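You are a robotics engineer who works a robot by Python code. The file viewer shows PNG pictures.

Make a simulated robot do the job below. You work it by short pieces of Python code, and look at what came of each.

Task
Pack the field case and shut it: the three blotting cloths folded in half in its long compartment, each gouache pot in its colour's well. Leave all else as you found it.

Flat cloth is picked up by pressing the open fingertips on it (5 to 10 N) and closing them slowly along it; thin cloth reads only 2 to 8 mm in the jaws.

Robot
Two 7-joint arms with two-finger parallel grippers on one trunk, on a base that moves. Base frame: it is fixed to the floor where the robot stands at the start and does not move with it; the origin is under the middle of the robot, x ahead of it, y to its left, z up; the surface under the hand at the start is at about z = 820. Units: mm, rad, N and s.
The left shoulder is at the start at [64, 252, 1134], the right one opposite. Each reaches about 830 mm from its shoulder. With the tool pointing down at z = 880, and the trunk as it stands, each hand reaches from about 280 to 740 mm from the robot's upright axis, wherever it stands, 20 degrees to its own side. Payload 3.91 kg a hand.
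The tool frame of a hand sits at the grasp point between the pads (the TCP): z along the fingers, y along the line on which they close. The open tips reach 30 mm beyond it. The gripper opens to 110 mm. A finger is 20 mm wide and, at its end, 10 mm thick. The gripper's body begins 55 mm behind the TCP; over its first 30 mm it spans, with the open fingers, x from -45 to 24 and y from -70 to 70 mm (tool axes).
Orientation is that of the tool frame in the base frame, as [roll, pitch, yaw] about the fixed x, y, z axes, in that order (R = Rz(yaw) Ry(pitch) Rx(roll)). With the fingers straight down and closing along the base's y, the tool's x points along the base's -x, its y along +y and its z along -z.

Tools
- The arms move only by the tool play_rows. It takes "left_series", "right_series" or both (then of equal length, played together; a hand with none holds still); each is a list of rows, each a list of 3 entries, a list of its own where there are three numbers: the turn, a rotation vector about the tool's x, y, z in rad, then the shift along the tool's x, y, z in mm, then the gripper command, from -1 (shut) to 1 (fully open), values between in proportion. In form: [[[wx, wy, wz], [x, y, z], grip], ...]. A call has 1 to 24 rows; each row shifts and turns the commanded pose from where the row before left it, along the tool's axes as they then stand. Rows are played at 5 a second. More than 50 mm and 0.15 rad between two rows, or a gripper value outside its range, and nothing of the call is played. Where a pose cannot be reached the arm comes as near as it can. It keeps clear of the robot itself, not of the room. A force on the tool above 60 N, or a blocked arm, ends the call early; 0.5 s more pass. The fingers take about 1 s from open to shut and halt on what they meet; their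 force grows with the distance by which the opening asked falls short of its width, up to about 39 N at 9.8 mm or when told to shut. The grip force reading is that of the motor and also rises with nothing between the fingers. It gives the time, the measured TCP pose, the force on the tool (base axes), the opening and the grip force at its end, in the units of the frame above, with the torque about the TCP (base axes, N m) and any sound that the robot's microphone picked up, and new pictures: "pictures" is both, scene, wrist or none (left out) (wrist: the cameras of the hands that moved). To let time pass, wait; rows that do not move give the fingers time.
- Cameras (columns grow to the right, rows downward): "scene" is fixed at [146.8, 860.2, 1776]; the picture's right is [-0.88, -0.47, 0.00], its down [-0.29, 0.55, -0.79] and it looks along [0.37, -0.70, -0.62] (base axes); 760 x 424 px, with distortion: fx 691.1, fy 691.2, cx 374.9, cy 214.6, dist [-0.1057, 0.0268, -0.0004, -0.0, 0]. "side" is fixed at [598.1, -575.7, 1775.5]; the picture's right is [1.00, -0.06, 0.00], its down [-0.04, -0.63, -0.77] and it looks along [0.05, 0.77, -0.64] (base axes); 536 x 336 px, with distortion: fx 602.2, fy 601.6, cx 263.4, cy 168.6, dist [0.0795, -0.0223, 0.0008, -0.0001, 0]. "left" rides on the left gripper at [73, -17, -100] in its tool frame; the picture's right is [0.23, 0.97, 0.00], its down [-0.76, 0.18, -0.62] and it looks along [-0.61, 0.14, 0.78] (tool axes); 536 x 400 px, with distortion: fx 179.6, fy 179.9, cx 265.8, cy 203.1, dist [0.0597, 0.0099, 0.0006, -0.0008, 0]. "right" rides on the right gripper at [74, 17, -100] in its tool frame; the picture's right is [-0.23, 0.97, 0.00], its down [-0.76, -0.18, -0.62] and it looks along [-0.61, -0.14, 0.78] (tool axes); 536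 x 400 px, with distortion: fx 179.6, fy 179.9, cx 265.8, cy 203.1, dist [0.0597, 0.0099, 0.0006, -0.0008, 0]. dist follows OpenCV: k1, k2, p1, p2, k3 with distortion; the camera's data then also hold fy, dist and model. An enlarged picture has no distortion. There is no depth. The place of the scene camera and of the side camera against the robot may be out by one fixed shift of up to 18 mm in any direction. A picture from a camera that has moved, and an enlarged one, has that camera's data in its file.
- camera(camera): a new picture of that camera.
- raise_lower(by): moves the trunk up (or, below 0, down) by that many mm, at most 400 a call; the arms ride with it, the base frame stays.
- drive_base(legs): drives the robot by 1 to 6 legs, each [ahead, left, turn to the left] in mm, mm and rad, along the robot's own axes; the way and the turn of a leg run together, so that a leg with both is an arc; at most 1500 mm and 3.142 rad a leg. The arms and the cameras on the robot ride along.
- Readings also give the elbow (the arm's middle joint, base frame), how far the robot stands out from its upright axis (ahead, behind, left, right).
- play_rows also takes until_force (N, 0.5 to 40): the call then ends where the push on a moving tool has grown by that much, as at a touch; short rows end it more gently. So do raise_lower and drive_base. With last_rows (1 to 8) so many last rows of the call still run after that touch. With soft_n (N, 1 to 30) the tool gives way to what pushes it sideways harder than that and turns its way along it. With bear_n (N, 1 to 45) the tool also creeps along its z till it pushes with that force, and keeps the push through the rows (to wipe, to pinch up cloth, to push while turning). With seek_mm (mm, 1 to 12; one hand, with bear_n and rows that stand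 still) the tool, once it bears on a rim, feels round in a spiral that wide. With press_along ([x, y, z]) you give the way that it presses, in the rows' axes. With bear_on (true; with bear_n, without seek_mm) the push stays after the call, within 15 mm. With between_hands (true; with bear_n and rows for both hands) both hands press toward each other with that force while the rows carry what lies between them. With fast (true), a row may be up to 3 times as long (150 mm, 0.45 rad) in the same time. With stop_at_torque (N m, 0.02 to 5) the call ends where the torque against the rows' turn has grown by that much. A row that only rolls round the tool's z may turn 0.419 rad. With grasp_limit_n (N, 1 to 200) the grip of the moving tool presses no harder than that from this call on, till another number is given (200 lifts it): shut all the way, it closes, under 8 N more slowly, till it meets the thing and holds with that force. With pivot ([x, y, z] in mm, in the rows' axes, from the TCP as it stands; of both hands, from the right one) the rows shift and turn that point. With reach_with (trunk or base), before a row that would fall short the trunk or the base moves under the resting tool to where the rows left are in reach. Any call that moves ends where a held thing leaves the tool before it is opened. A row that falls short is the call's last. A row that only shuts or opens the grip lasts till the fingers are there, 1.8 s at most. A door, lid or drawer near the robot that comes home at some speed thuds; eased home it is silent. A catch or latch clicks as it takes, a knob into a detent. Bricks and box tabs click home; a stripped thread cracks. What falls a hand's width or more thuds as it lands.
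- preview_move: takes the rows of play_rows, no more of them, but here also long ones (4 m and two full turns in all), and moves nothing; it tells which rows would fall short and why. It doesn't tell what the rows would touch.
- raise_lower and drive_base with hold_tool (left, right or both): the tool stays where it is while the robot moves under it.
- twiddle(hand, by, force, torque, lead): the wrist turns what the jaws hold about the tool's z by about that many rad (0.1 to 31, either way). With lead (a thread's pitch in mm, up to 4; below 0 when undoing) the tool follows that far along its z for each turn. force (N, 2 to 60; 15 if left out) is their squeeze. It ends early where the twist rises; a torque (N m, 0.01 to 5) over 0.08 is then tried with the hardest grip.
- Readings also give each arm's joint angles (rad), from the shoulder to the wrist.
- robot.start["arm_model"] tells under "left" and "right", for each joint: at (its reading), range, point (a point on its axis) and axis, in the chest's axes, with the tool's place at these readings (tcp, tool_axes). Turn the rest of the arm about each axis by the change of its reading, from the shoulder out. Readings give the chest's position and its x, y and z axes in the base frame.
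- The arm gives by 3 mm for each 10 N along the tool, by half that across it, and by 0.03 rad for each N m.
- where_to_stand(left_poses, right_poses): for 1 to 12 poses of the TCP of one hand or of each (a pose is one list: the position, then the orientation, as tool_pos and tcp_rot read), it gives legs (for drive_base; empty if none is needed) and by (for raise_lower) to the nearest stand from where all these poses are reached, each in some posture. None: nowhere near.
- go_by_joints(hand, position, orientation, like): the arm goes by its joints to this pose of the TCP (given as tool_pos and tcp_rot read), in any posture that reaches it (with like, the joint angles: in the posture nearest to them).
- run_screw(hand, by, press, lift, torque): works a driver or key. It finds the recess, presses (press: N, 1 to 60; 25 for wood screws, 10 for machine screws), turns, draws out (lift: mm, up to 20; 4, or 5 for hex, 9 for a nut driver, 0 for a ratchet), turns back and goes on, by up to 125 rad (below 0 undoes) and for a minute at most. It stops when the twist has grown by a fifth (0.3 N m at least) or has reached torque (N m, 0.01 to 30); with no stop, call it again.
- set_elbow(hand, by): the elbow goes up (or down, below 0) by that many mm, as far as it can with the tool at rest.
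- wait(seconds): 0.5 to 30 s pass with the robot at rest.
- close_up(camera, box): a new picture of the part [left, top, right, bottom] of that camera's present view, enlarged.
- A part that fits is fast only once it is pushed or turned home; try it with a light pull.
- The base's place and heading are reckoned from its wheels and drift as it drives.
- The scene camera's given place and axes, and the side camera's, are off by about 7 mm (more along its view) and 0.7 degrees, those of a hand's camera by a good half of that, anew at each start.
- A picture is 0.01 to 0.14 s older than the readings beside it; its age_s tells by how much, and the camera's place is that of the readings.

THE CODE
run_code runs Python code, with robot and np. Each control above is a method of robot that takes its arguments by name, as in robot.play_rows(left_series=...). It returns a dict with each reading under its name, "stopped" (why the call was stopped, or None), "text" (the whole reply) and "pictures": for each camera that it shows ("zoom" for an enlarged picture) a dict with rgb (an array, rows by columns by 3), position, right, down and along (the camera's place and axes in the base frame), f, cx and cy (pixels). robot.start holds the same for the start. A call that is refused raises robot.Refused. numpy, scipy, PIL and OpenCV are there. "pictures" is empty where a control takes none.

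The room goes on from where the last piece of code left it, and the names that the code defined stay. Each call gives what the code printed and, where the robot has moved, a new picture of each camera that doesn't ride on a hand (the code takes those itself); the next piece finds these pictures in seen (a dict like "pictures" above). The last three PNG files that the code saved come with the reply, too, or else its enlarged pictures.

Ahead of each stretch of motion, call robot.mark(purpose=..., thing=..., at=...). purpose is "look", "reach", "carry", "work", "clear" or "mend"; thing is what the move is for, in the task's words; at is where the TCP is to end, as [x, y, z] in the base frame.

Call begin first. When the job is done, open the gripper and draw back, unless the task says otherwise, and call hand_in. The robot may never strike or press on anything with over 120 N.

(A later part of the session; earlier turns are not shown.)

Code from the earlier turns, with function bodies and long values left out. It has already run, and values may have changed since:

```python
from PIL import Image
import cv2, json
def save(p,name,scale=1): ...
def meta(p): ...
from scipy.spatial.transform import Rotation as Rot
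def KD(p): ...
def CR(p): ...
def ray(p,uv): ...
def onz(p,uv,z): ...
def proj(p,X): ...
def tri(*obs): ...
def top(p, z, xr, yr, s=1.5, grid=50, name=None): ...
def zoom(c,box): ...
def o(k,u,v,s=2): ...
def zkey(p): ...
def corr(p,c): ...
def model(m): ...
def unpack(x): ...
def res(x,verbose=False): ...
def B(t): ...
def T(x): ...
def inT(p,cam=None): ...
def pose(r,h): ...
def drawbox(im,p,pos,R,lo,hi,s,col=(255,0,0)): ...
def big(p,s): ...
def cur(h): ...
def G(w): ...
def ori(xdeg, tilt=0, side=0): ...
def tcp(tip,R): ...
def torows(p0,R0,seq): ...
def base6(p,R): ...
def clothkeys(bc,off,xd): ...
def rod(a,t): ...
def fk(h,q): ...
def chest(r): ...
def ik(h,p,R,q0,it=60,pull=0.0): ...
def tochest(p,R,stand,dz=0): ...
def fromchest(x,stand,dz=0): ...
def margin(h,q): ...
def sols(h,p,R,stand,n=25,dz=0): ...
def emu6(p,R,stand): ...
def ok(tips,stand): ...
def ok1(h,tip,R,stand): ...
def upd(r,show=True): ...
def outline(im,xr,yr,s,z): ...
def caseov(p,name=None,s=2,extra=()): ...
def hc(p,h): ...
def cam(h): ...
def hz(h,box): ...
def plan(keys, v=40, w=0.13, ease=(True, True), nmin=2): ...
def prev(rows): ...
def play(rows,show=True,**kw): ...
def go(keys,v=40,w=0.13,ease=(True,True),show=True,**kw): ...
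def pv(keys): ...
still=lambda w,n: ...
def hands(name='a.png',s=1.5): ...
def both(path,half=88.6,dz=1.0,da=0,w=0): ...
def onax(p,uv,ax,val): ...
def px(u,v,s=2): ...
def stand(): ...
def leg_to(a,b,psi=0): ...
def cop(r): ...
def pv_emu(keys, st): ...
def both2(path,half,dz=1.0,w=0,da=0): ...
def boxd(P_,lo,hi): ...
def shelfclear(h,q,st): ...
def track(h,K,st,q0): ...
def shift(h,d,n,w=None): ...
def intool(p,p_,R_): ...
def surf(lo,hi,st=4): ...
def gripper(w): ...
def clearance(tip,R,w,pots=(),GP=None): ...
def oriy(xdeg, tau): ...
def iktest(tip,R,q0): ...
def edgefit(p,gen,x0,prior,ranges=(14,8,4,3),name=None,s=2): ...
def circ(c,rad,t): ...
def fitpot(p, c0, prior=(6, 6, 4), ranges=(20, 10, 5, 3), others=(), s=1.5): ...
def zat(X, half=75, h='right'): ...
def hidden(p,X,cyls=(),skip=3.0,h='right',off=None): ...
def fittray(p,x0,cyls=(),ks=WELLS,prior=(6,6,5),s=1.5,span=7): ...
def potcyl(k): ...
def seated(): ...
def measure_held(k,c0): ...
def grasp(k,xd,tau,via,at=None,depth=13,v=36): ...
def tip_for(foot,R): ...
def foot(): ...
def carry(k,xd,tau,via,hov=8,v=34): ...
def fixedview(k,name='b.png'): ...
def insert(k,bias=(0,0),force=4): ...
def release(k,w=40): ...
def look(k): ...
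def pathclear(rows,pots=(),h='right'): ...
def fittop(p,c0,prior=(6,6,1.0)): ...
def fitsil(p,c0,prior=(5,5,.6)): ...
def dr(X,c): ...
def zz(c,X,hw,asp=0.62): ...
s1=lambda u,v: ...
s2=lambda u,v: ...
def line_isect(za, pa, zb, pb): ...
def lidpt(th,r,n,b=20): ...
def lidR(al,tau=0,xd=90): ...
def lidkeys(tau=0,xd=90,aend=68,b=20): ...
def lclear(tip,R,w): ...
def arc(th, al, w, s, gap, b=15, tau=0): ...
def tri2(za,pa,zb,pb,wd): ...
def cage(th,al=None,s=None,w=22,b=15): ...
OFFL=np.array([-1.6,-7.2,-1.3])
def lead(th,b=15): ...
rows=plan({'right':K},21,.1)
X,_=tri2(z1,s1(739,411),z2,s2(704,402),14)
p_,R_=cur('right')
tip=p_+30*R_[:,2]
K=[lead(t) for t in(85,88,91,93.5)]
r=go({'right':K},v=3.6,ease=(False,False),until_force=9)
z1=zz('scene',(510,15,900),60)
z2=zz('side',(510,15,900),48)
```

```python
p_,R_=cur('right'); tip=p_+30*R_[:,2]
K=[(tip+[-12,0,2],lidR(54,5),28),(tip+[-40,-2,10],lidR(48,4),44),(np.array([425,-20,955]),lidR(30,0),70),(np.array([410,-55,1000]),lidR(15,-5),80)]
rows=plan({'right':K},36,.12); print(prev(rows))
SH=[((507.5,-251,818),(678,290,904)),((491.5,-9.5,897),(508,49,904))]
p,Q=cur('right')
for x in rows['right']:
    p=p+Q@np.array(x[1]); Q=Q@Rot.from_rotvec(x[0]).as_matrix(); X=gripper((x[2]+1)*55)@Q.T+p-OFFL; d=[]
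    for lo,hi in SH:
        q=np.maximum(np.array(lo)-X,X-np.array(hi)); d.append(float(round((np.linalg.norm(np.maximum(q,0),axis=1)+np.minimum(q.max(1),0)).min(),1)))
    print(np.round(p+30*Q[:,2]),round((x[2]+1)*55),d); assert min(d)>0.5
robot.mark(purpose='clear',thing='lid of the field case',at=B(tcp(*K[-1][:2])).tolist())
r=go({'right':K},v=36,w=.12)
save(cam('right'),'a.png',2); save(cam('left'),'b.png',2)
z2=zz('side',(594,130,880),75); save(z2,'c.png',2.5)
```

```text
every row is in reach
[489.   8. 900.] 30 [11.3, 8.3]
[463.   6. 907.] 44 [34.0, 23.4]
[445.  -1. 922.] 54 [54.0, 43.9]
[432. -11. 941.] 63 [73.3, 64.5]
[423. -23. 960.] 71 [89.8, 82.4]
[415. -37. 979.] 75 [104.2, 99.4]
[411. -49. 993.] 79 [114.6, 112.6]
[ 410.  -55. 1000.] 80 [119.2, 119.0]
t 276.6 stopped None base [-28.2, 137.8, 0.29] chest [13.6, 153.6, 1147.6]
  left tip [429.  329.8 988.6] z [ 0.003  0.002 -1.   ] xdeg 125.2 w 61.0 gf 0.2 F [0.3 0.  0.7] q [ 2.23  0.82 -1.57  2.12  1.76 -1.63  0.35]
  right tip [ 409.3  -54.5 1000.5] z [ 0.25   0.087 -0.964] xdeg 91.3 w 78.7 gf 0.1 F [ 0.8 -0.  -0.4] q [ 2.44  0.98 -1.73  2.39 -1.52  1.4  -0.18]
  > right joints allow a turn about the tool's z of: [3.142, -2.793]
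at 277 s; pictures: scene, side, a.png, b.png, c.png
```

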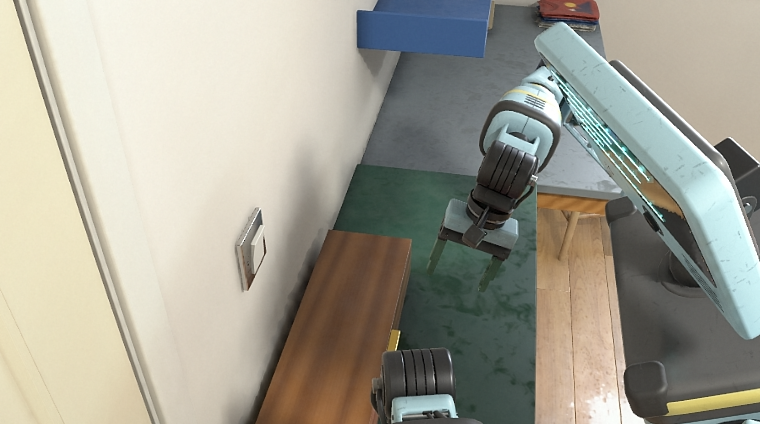

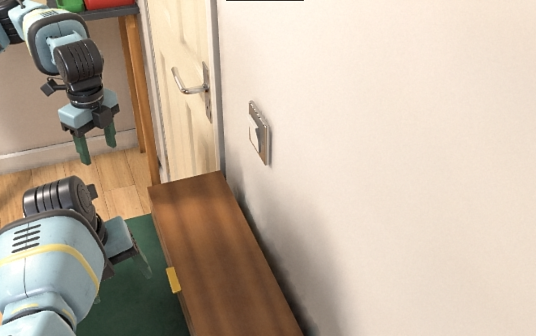

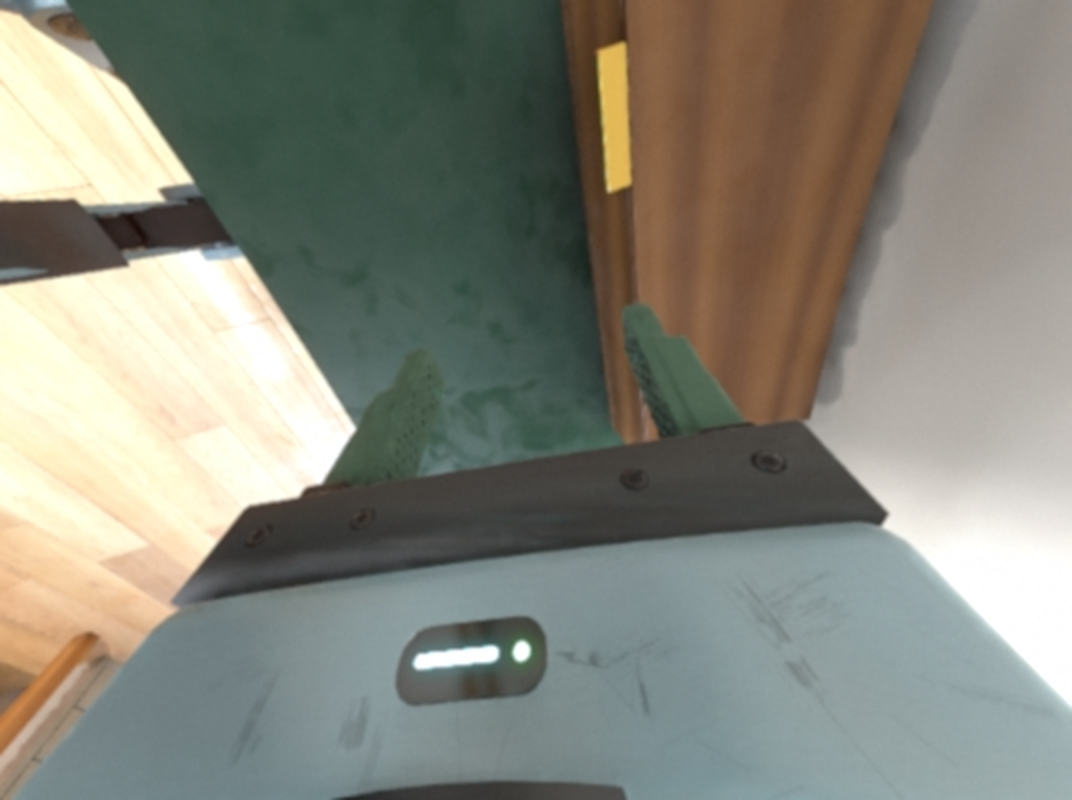

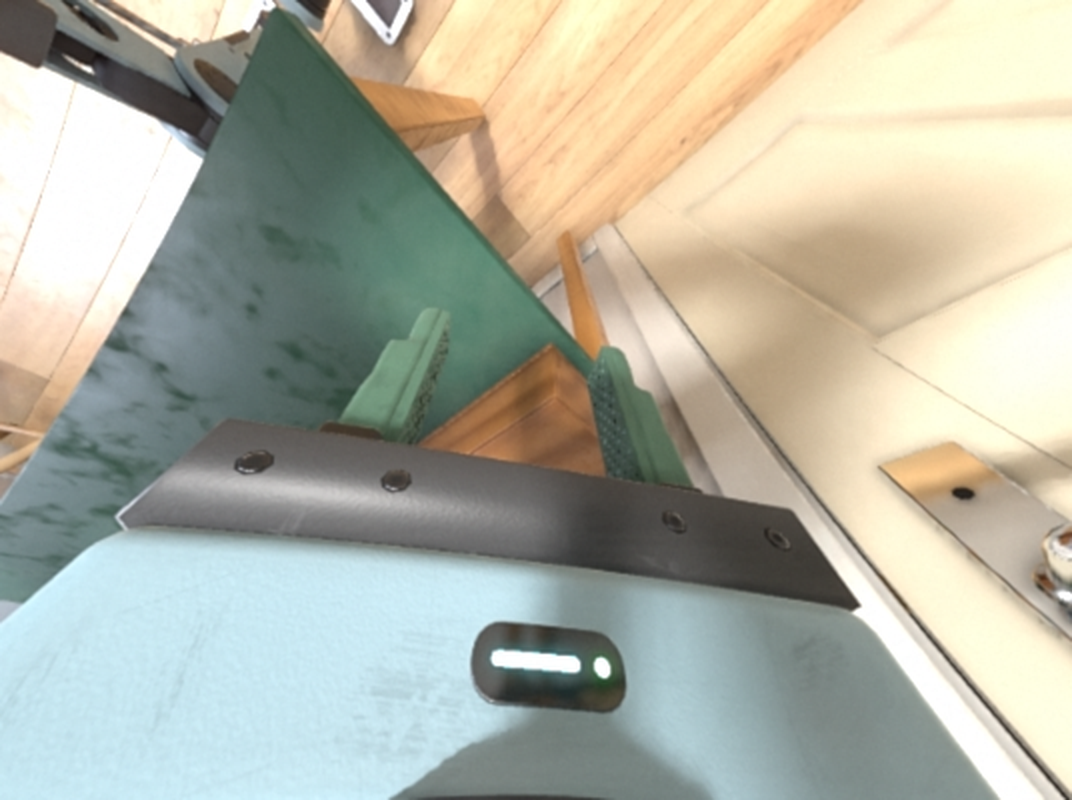

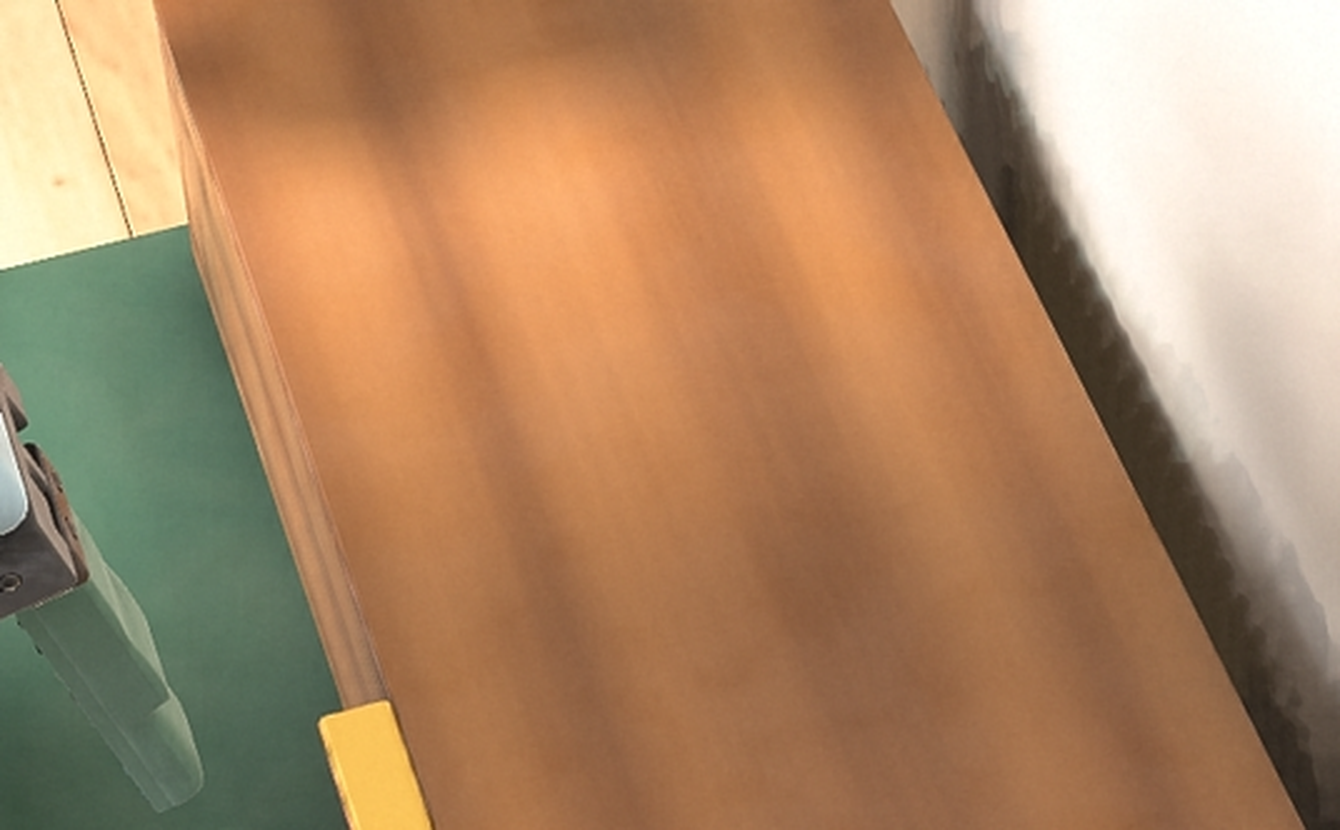

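```python
zs=zz('side',(499,20,903),25); zc=zz('scene',(499,20,903),30)
print('tab R top front z',onax(zs,(0,0),1,0)[:0], 'expected px', proj(zs,np.array([[491.5,-9.3,903.5],[491.5,48.7,903.5],[507.5,-9.3,903.5]]))*2.5)
im=cv2.resize(zs['rgb'],None,fx=2.5,fy=2.5,interpolation=cv2.INTER_CUBIC)
for q_ in proj(zs,np.array([[491.5,-9.3,903.5],[491.5,48.7,903.5],[507.5,-9.3,903.5],[507.5,48.7,903.5]])): cv2.circle(im,tuple(np.round((q_+.5)*2.5-.5).astype(int)),4,(0,255,255),1)
Image.fromarray(im).save('a.png')
s0=robot.start['pictures']; now={c:robot.camera(camera=c)['pictures'][c]['rgb'] for c in('scene','side')}
Image.fromarray(np.vstack([np.hstack([s0['scene']['rgb'],now['scene']]),np.pad(np.hstack([s0['side']['rgb'],now['side']]),((0,0),(0,448),(0,0)))]).astype(np.uint8)).save('b.png')
save(hz('left',[220,150,340,240]),'c.png',2)
```

```text
tab R top front z [] expected px [[665.74899164 766.7957992 ]
 [467.26584842 153.15332466]
 [895.95706369 701.39204415]]
at 277 s; pictures: a.png, b.png, c.png
```

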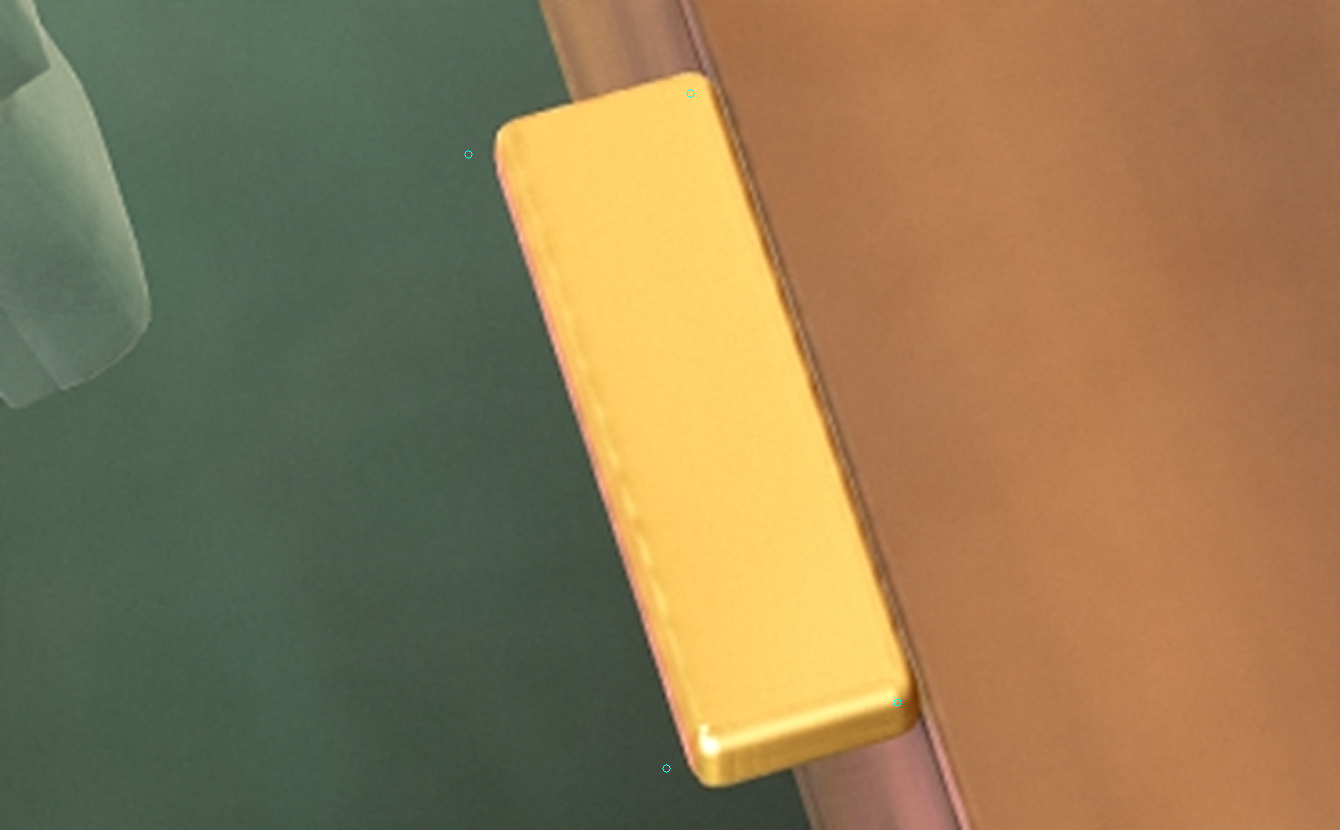

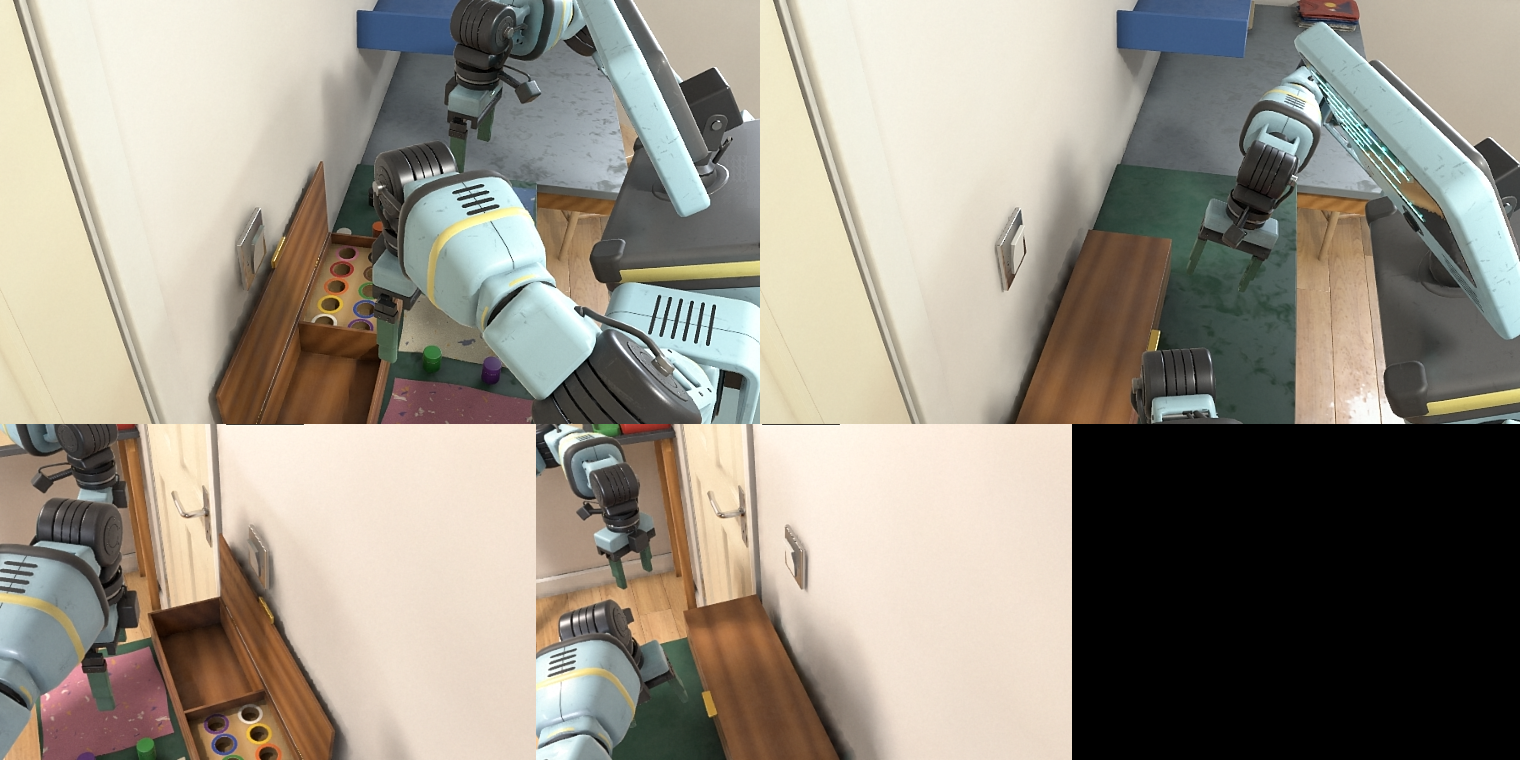

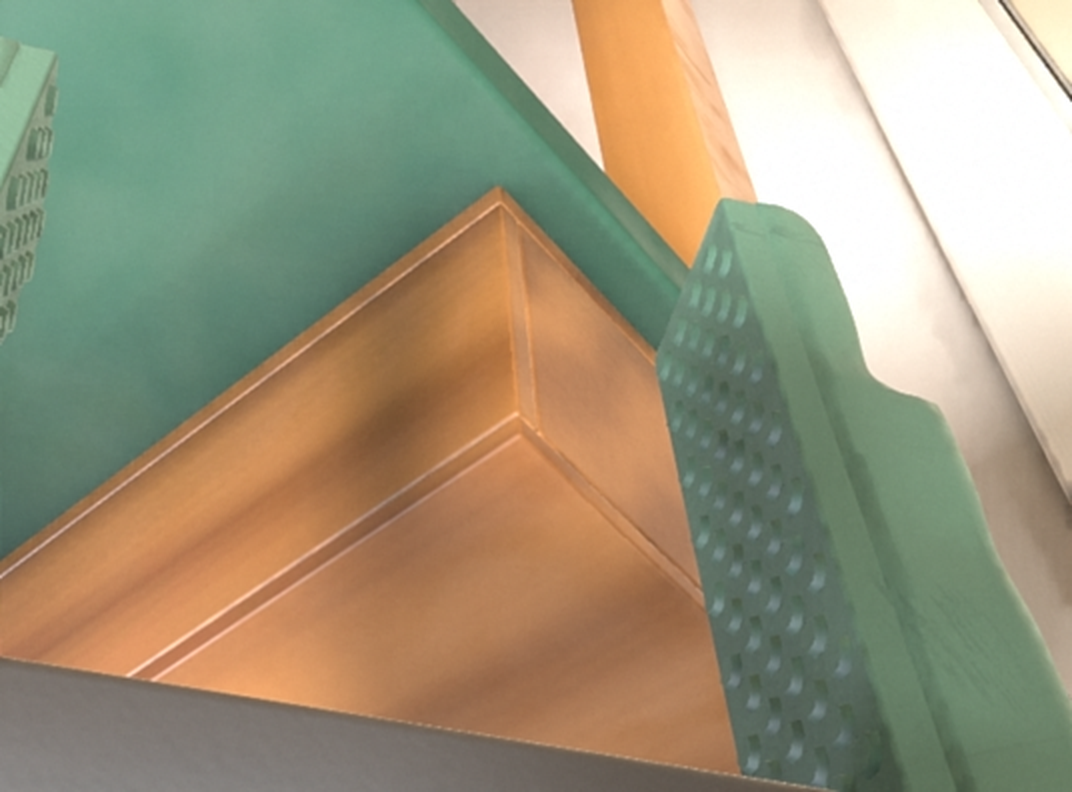

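```python
cr=lambda im,b:cv2.resize(np.asarray(im).astype(np.uint8)[b[1]:b[3],b[0]:b[2]],(360,600),interpolation=cv2.INTER_CUBIC)
b1=(222,200,282,300); b2=(236,94,284,174)
Image.fromarray(np.hstack([cr(s0['scene']['rgb'],b1),cr(now['scene'],b1),cr(s0['side']['rgb'],b2),cr(now['side'],b2)])).save('a.png')
```

```text
at 277 s; pictures: a.png
```

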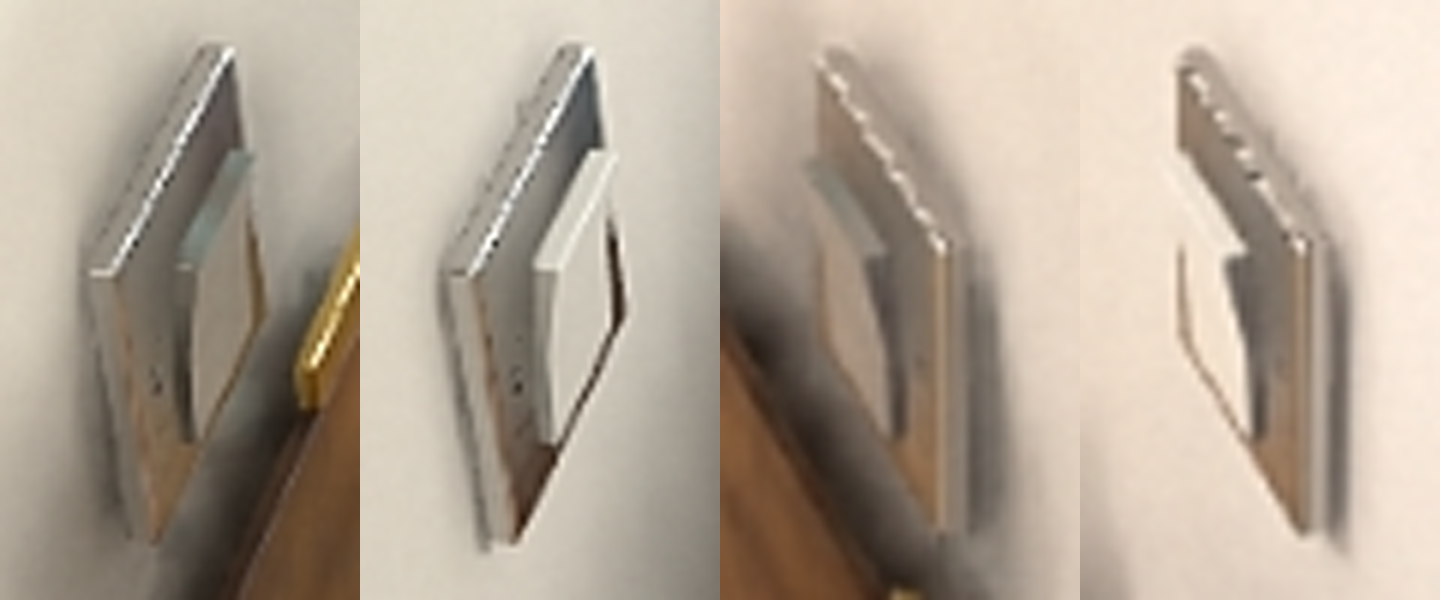

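Request:
hand_in()

```text
Handed in.
```

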